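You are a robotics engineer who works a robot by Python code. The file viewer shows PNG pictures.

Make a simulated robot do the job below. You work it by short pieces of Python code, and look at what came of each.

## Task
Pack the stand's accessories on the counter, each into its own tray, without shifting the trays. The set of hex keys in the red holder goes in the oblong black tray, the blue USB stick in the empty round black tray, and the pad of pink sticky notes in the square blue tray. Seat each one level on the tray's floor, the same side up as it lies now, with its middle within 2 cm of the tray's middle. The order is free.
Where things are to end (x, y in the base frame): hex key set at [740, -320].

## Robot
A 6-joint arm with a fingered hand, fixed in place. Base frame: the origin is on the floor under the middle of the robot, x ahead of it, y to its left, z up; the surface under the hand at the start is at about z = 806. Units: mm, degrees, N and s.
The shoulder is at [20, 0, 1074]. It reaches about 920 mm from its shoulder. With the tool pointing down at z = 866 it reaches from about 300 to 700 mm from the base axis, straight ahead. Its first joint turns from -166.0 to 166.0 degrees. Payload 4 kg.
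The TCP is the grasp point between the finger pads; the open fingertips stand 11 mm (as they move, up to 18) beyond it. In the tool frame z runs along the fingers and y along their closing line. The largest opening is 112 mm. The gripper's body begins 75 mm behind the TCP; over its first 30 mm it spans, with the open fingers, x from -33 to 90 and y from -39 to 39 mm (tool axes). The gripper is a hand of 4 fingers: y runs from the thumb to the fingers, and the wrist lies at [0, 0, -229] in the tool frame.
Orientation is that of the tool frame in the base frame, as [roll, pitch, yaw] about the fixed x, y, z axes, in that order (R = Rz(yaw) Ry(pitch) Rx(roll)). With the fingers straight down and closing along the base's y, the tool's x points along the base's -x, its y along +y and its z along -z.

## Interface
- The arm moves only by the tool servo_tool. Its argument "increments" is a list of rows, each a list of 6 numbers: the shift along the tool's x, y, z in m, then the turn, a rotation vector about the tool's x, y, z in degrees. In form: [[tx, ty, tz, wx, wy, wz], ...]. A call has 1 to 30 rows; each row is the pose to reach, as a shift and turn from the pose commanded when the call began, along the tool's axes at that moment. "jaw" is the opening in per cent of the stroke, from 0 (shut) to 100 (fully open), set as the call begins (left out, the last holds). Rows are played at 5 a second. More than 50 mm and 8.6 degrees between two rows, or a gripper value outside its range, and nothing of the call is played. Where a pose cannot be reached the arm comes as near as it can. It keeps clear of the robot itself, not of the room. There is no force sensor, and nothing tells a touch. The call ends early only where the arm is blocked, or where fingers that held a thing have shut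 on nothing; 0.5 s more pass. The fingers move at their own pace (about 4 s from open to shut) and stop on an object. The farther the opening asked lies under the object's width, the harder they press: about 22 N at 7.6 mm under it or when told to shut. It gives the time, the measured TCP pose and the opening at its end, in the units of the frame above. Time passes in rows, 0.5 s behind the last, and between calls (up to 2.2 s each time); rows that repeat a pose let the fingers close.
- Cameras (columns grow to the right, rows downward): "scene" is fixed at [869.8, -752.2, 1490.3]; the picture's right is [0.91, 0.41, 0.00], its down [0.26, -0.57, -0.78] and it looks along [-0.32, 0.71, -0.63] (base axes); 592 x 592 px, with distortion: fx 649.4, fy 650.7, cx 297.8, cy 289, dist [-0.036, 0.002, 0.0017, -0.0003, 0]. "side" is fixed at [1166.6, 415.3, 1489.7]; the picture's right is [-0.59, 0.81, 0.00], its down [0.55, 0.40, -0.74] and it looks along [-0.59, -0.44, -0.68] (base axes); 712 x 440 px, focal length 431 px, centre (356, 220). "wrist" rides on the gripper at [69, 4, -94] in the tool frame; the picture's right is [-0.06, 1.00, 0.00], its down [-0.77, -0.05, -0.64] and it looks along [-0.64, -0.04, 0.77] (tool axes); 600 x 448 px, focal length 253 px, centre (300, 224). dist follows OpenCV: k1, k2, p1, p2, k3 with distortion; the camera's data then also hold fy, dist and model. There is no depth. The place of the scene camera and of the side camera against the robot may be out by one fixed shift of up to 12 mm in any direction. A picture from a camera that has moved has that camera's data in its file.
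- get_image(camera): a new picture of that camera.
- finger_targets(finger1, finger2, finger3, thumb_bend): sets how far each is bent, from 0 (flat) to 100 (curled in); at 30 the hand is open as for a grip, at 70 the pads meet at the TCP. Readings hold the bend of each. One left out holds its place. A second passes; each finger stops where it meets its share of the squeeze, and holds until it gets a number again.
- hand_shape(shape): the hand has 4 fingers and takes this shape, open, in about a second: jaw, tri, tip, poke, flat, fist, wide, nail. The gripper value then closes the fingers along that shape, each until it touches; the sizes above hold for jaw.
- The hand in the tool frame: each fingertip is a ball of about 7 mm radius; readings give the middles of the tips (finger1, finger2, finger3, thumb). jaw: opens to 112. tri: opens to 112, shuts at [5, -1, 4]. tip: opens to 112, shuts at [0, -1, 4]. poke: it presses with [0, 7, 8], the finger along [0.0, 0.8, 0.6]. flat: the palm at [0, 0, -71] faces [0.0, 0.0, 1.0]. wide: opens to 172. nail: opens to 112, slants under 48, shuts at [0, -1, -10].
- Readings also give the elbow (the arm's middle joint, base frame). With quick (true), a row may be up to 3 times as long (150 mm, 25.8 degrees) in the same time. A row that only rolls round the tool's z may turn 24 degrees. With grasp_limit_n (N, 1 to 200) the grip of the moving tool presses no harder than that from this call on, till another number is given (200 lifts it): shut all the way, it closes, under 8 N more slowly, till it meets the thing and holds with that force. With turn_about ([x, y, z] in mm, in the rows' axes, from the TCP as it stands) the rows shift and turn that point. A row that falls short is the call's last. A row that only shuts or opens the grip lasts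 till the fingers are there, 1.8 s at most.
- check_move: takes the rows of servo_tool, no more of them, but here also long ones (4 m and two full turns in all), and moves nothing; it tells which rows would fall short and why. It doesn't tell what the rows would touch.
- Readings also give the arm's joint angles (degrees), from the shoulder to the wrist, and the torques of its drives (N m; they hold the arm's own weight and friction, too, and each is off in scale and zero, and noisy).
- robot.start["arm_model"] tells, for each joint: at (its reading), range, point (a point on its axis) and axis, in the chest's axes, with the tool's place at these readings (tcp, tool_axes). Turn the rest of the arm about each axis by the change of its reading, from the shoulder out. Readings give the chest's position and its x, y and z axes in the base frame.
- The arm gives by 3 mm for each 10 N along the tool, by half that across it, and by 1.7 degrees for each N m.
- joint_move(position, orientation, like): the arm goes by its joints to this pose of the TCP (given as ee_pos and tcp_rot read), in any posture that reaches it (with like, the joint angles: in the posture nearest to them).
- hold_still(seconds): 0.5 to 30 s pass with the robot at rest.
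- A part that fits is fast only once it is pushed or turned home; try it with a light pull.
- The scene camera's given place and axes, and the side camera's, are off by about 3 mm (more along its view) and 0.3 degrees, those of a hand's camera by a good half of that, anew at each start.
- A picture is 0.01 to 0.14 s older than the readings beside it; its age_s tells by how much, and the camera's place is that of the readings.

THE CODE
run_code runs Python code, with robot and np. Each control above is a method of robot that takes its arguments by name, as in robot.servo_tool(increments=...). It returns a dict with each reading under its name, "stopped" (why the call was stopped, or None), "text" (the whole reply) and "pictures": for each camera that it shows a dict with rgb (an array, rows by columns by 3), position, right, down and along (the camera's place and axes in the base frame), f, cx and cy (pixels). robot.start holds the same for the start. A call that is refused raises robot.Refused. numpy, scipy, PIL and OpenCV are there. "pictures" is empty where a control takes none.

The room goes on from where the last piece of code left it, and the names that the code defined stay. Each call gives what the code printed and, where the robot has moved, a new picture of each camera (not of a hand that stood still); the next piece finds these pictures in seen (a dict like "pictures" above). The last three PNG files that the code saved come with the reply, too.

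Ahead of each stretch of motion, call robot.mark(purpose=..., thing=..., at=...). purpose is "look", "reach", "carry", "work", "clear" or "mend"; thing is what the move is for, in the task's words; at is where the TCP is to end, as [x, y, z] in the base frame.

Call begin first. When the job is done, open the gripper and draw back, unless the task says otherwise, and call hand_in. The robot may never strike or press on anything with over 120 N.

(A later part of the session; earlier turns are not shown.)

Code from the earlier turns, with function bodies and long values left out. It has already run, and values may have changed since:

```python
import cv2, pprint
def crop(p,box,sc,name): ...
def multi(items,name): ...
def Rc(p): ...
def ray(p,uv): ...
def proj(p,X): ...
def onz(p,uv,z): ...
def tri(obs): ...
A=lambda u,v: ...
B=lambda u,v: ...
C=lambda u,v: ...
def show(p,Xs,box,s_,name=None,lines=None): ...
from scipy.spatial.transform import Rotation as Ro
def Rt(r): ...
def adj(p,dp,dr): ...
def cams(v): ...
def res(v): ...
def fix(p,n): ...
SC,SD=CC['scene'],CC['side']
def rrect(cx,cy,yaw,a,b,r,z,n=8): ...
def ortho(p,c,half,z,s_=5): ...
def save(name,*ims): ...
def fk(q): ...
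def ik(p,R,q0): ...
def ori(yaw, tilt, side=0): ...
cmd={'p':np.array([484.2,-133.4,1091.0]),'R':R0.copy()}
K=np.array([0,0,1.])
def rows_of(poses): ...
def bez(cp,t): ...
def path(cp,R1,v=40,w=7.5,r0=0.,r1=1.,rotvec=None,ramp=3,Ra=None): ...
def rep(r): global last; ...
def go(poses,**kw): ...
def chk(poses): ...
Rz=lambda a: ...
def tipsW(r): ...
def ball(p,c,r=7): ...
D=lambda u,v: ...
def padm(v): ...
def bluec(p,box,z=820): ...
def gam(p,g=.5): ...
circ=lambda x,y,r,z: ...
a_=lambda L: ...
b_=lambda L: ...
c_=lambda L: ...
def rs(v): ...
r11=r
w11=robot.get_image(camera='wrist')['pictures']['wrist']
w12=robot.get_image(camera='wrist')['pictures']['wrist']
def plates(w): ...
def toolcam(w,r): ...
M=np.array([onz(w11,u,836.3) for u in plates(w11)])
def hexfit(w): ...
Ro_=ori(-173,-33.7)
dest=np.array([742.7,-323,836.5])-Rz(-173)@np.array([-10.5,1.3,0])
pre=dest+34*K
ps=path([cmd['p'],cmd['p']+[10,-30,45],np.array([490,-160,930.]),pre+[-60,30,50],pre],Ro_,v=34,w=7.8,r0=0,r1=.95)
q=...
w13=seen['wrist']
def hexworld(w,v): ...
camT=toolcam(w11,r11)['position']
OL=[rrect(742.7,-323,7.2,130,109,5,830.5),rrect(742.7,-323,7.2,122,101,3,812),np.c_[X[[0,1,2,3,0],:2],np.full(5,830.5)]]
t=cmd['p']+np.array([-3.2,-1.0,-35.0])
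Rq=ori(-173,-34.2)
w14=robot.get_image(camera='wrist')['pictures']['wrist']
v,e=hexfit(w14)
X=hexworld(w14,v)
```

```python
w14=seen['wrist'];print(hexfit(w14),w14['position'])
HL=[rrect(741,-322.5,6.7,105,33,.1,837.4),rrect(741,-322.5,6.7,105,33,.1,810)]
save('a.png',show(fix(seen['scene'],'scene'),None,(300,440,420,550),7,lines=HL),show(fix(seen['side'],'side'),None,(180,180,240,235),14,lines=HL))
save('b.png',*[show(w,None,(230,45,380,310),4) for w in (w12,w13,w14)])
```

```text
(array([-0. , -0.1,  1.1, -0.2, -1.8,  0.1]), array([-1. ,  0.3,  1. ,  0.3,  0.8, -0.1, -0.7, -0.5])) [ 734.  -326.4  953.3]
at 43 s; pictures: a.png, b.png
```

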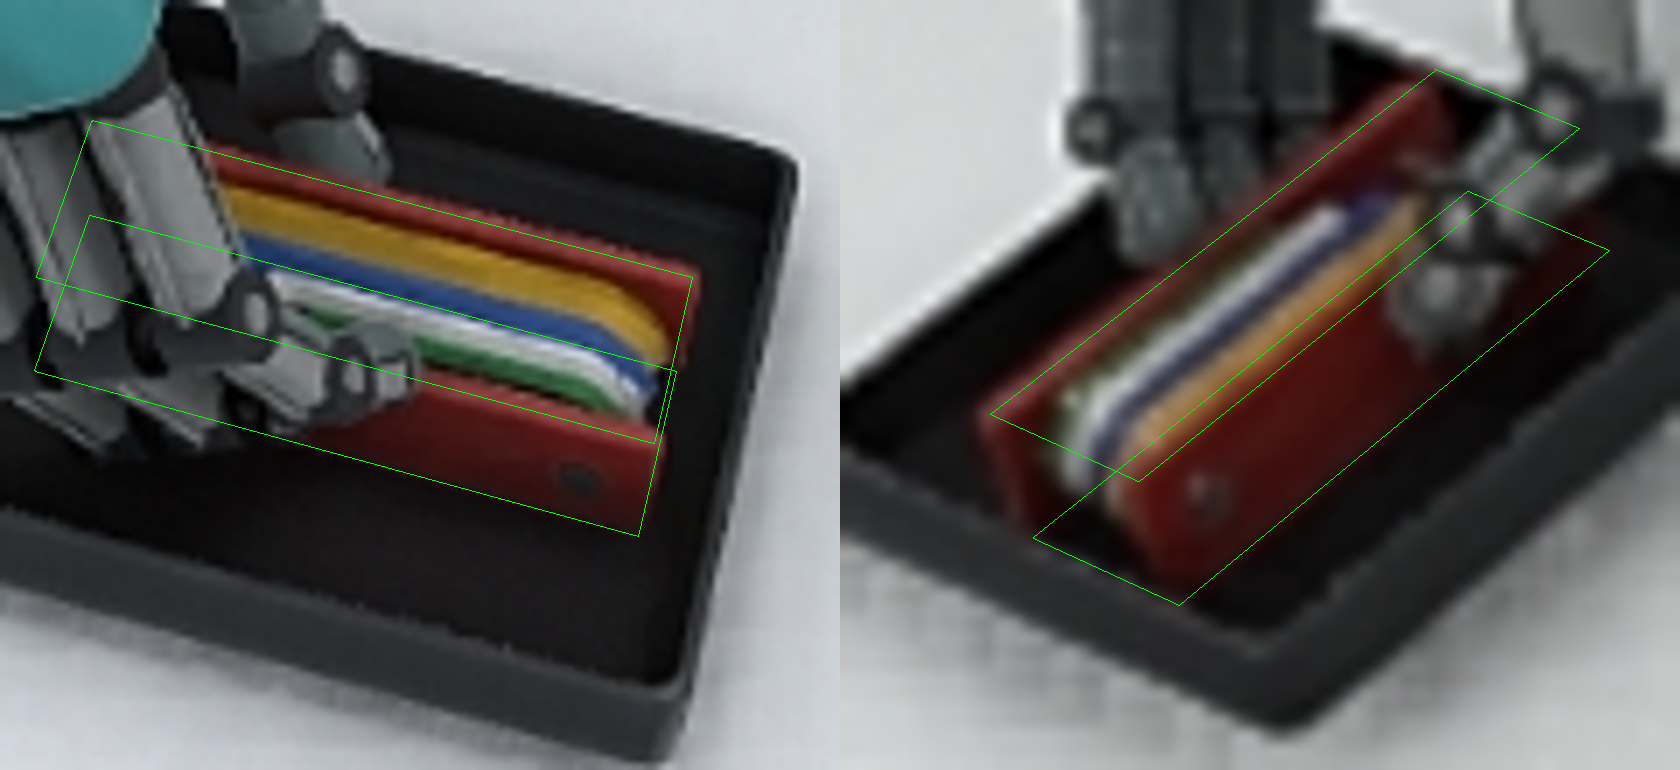

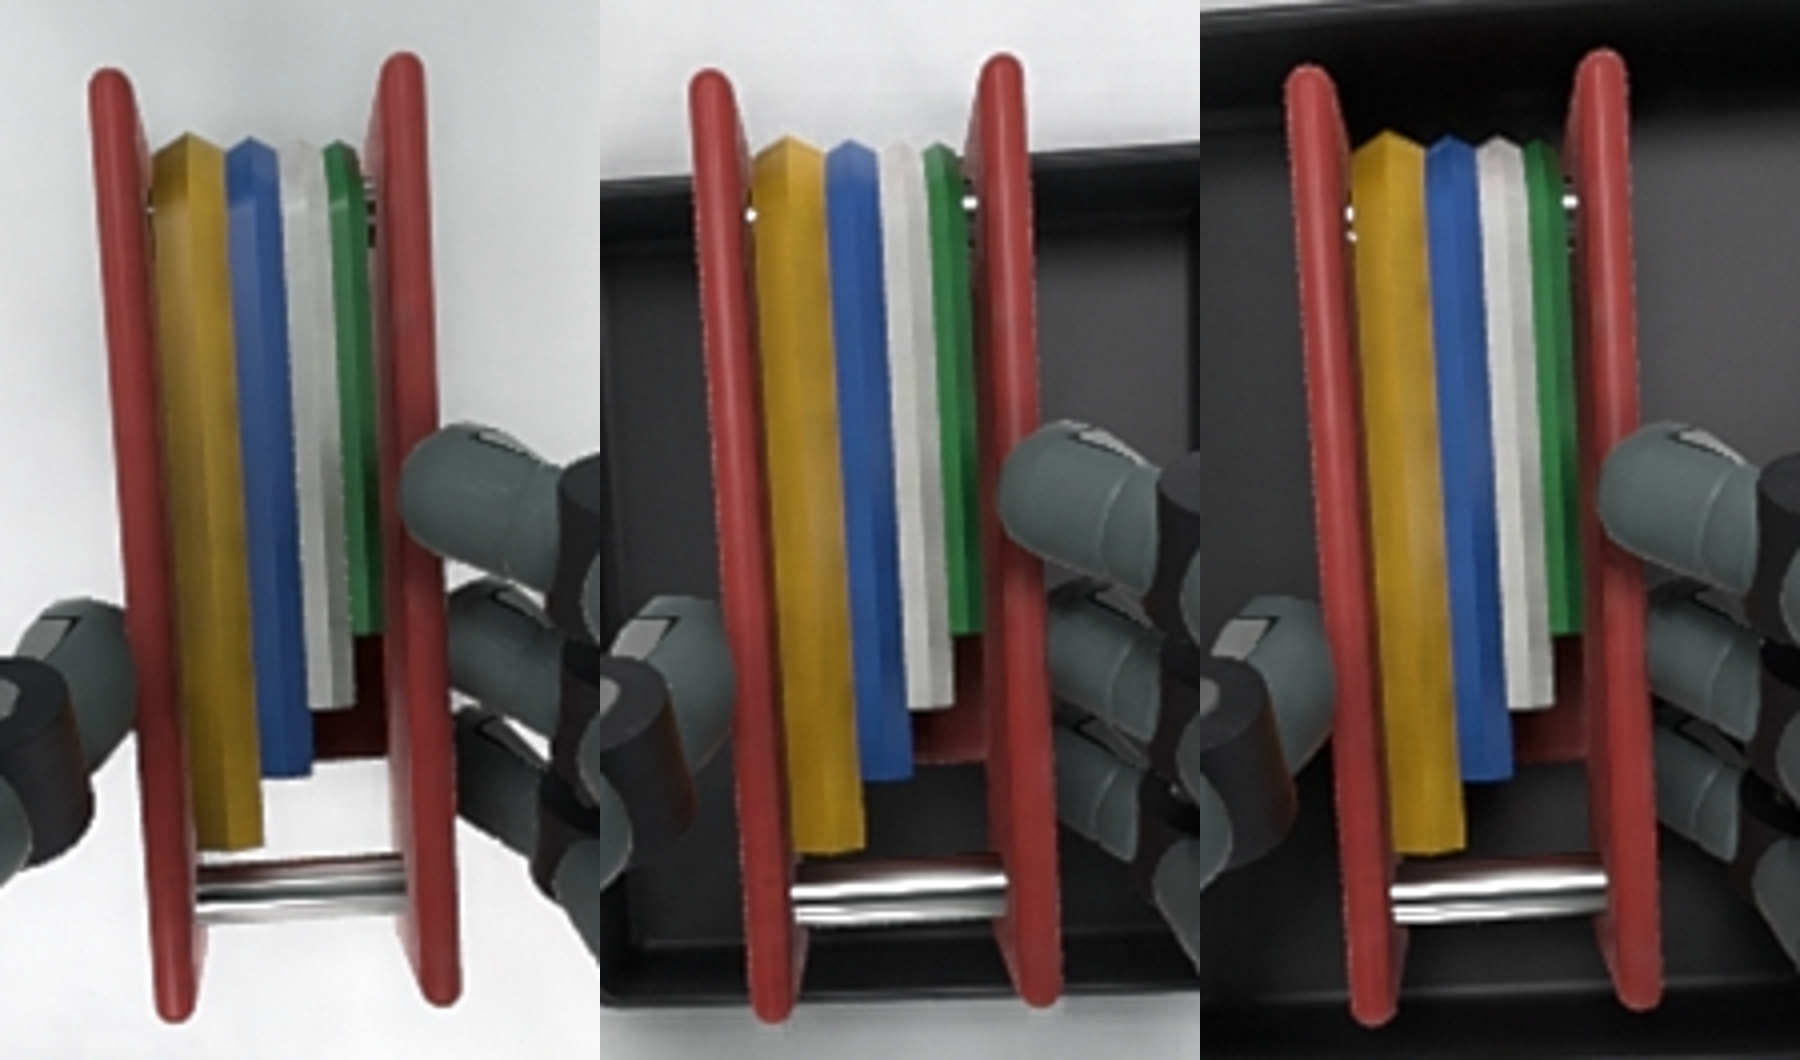

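```python
p0=cmd['p']-0.8*K
end=np.array([640,-290,975.])
robot.mark(purpose='clear',thing='set of hex keys in the red holder',at=end.tolist())
r=go([(p0,Rq)]*2,jaw=43)
assert r['grip_width']>40
r=go(path([p0,p0+70*K,p0+[-20,5,120],end],Rq,v=28),jaw=100)
```

```text
t 45.0 stopped None pos [ 729.6 -323.4  832.8] err [ 0.7  0.6 -1.9] roterr [-0.18, 0.08, -0.31] grip 48.2 bend [52.0, 53.0, 53.0, 52.0]
 tips [[19.7, 31.0, 4.0], [0.3, 29.5, 3.1], [-19.0, 31.1, 3.9], [0.2, -31.9, 2.4]] 
 tipsW [[751.6, -352.0, 840.6], [735.0, -352.5, 830.5], [719.8, -355.9, 819.0], [727.4, -291.5, 830.8]] 
 q [33.1, 79.6, 0.0, 34.3, -26.1, 35.7, 71.2] tau [-1.56, -29.39, 0.15, -4.49, -0.9, -0.77, 0.24]
t 47.3 stopped None pos [ 638.3 -290.3  973. ] err [-1.7 -0.3 -2. ] roterr [-0.18, 0.08, -0.31] grip 112.2 bend [30.0, 30.0, 30.0, 28.0]
 tips [[19.0, 63.7, 5.3], [-0.2, 63.2, 4.6], [-19.3, 62.5, 4.7], [-0.5, -64.5, 3.3]] 
 tipsW [[664.3, -351.4, 979.4], [648.1, -352.8, 969.3], [632.3, -354.0, 958.5], [632.2, -226.1, 969.8]] 
 q [34.9, 48.7, 0.0, 76.6, -24.3, 25.7, 64.5] tau [-1.93, -24.04, 0.25, -4.64, -1.18, -0.59, 0.24]
at 47 s; pictures: scene, wrist, side
```

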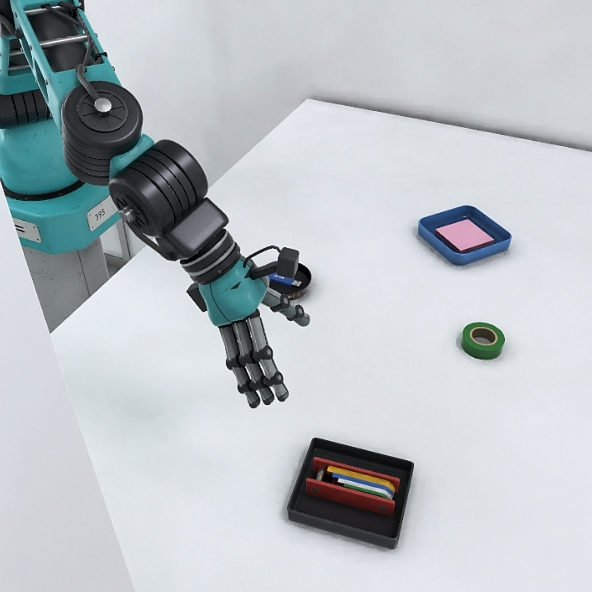

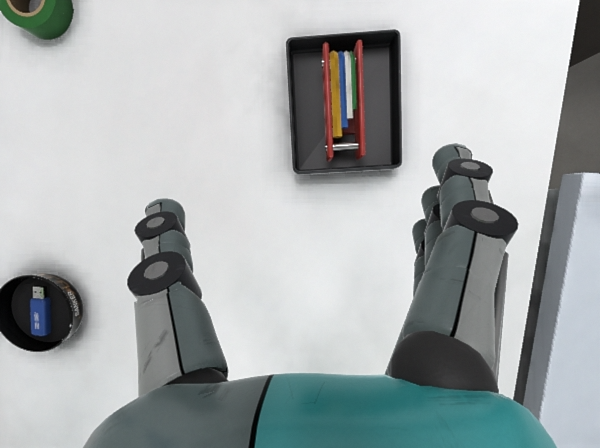

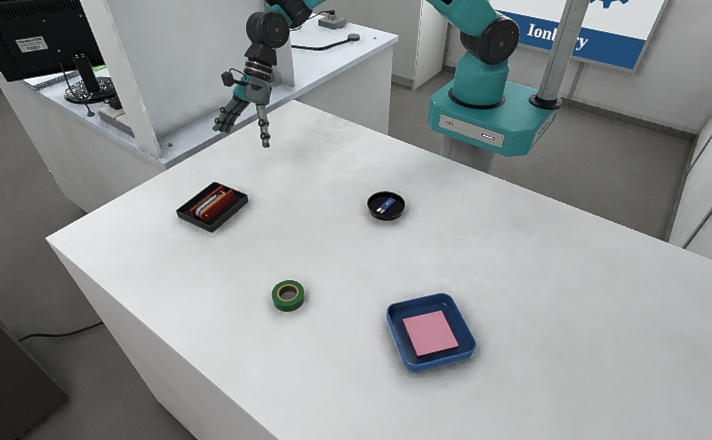

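```python
F=dict(seen);fs,fd=fix(F['scene'],'scene'),fix(F['side'],'side')
def darkc(p,box,z=817):
    im=p['rgb'].astype(float).min(2)[box[1]:box[3],box[0]:box[2]];im=cv2.resize(im,None,fx=4,fy=4,interpolation=cv2.INTER_CUBIC)
    c=max(cv2.findContours((im<80).astype(np.uint8),cv2.RETR_EXTERNAL,cv2.CHAIN_APPROX_NONE)[0],key=cv2.contourArea);m=cv2.moments(cv2.convexHull(c))
    return onz(p,(box[0]+m['m10']/m['m00']/4,box[1]+m['m01']/m['m00']/4),z)[:2]
for n,box in(('oblong',(165,170,265,245)),('round',(358,183,412,228)),('blue',(372,282,490,385)),('tape',(262,272,315,320))):
    print(n,darkc(SD,box),darkc(fd,box))
save('a.png',ortho(fs,(742.7,-323),80,836,3),ortho(fd,(742.7,-323),80,836,3),ortho(fd,(498.5,6),80,818,3),ortho(fd,(740,260.8),80,820,3))
multi([(F['wrist'],(275,20,415,185),5),(F['wrist'],(0,262,100,362),8)],'b.png')
```

```text
oblong [ 746.1 -322. ] [ 746.1 -322.1]
round [499.4   6.8] [498.7   7.9]
blue [746.2 260.4] [742.  264.1]
tape [832.3   2.5] [832.3   2.4]
at 47 s; pictures: a.png, b.png
```

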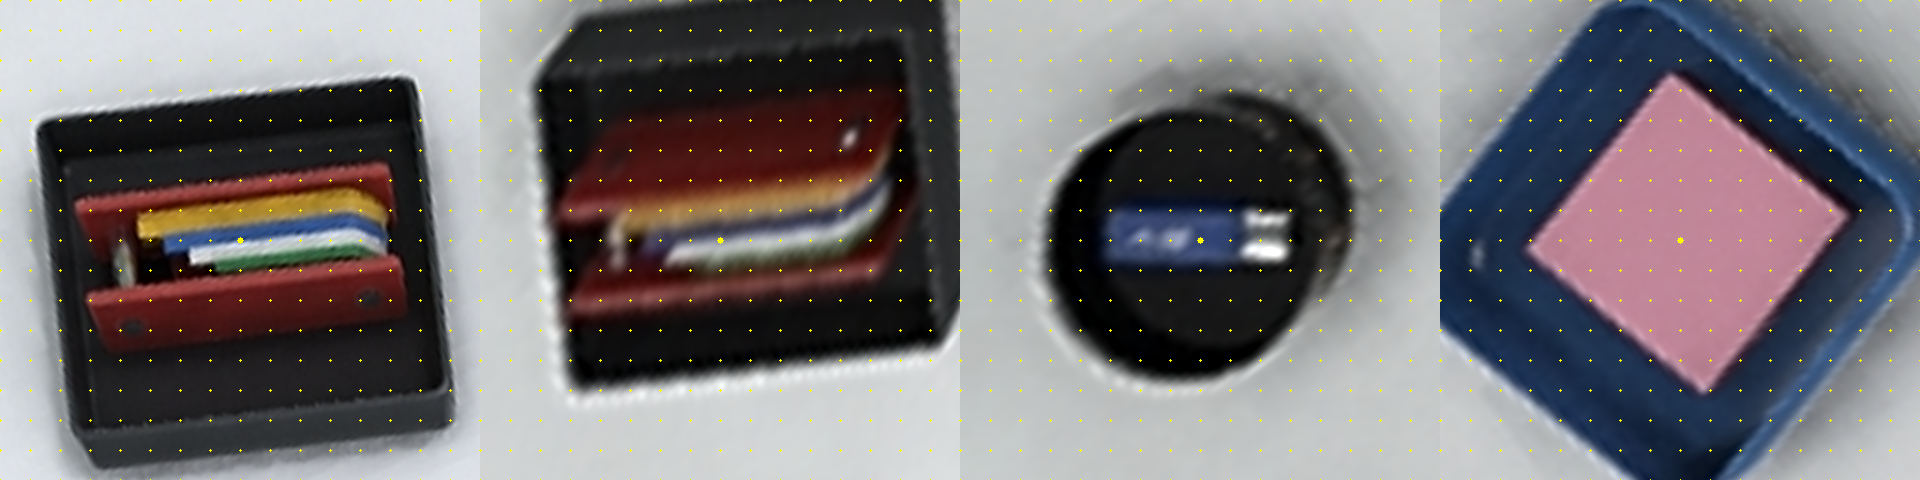

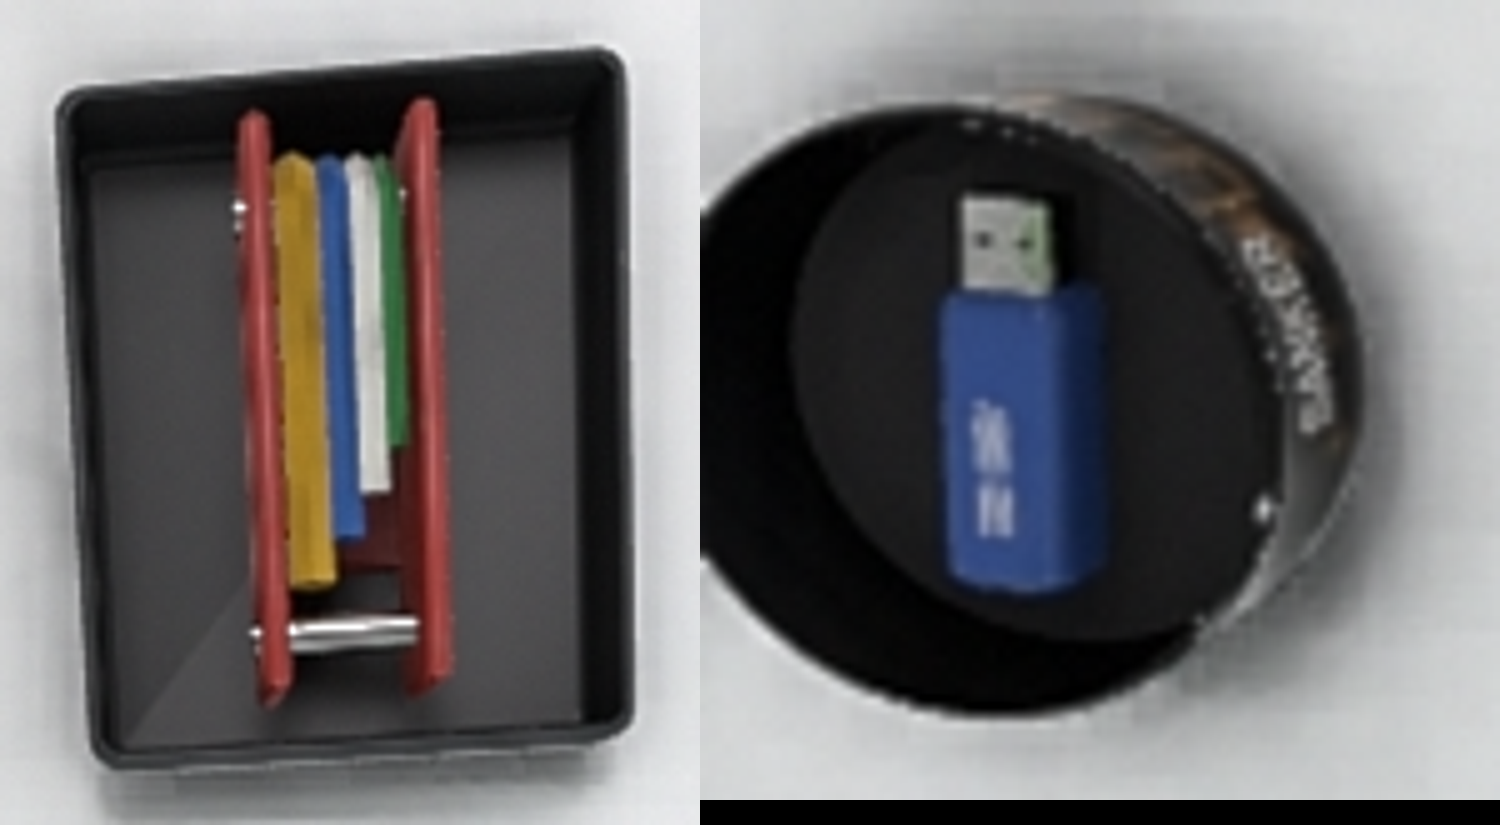

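Request:
hand_in()

```text
Handed in.
```

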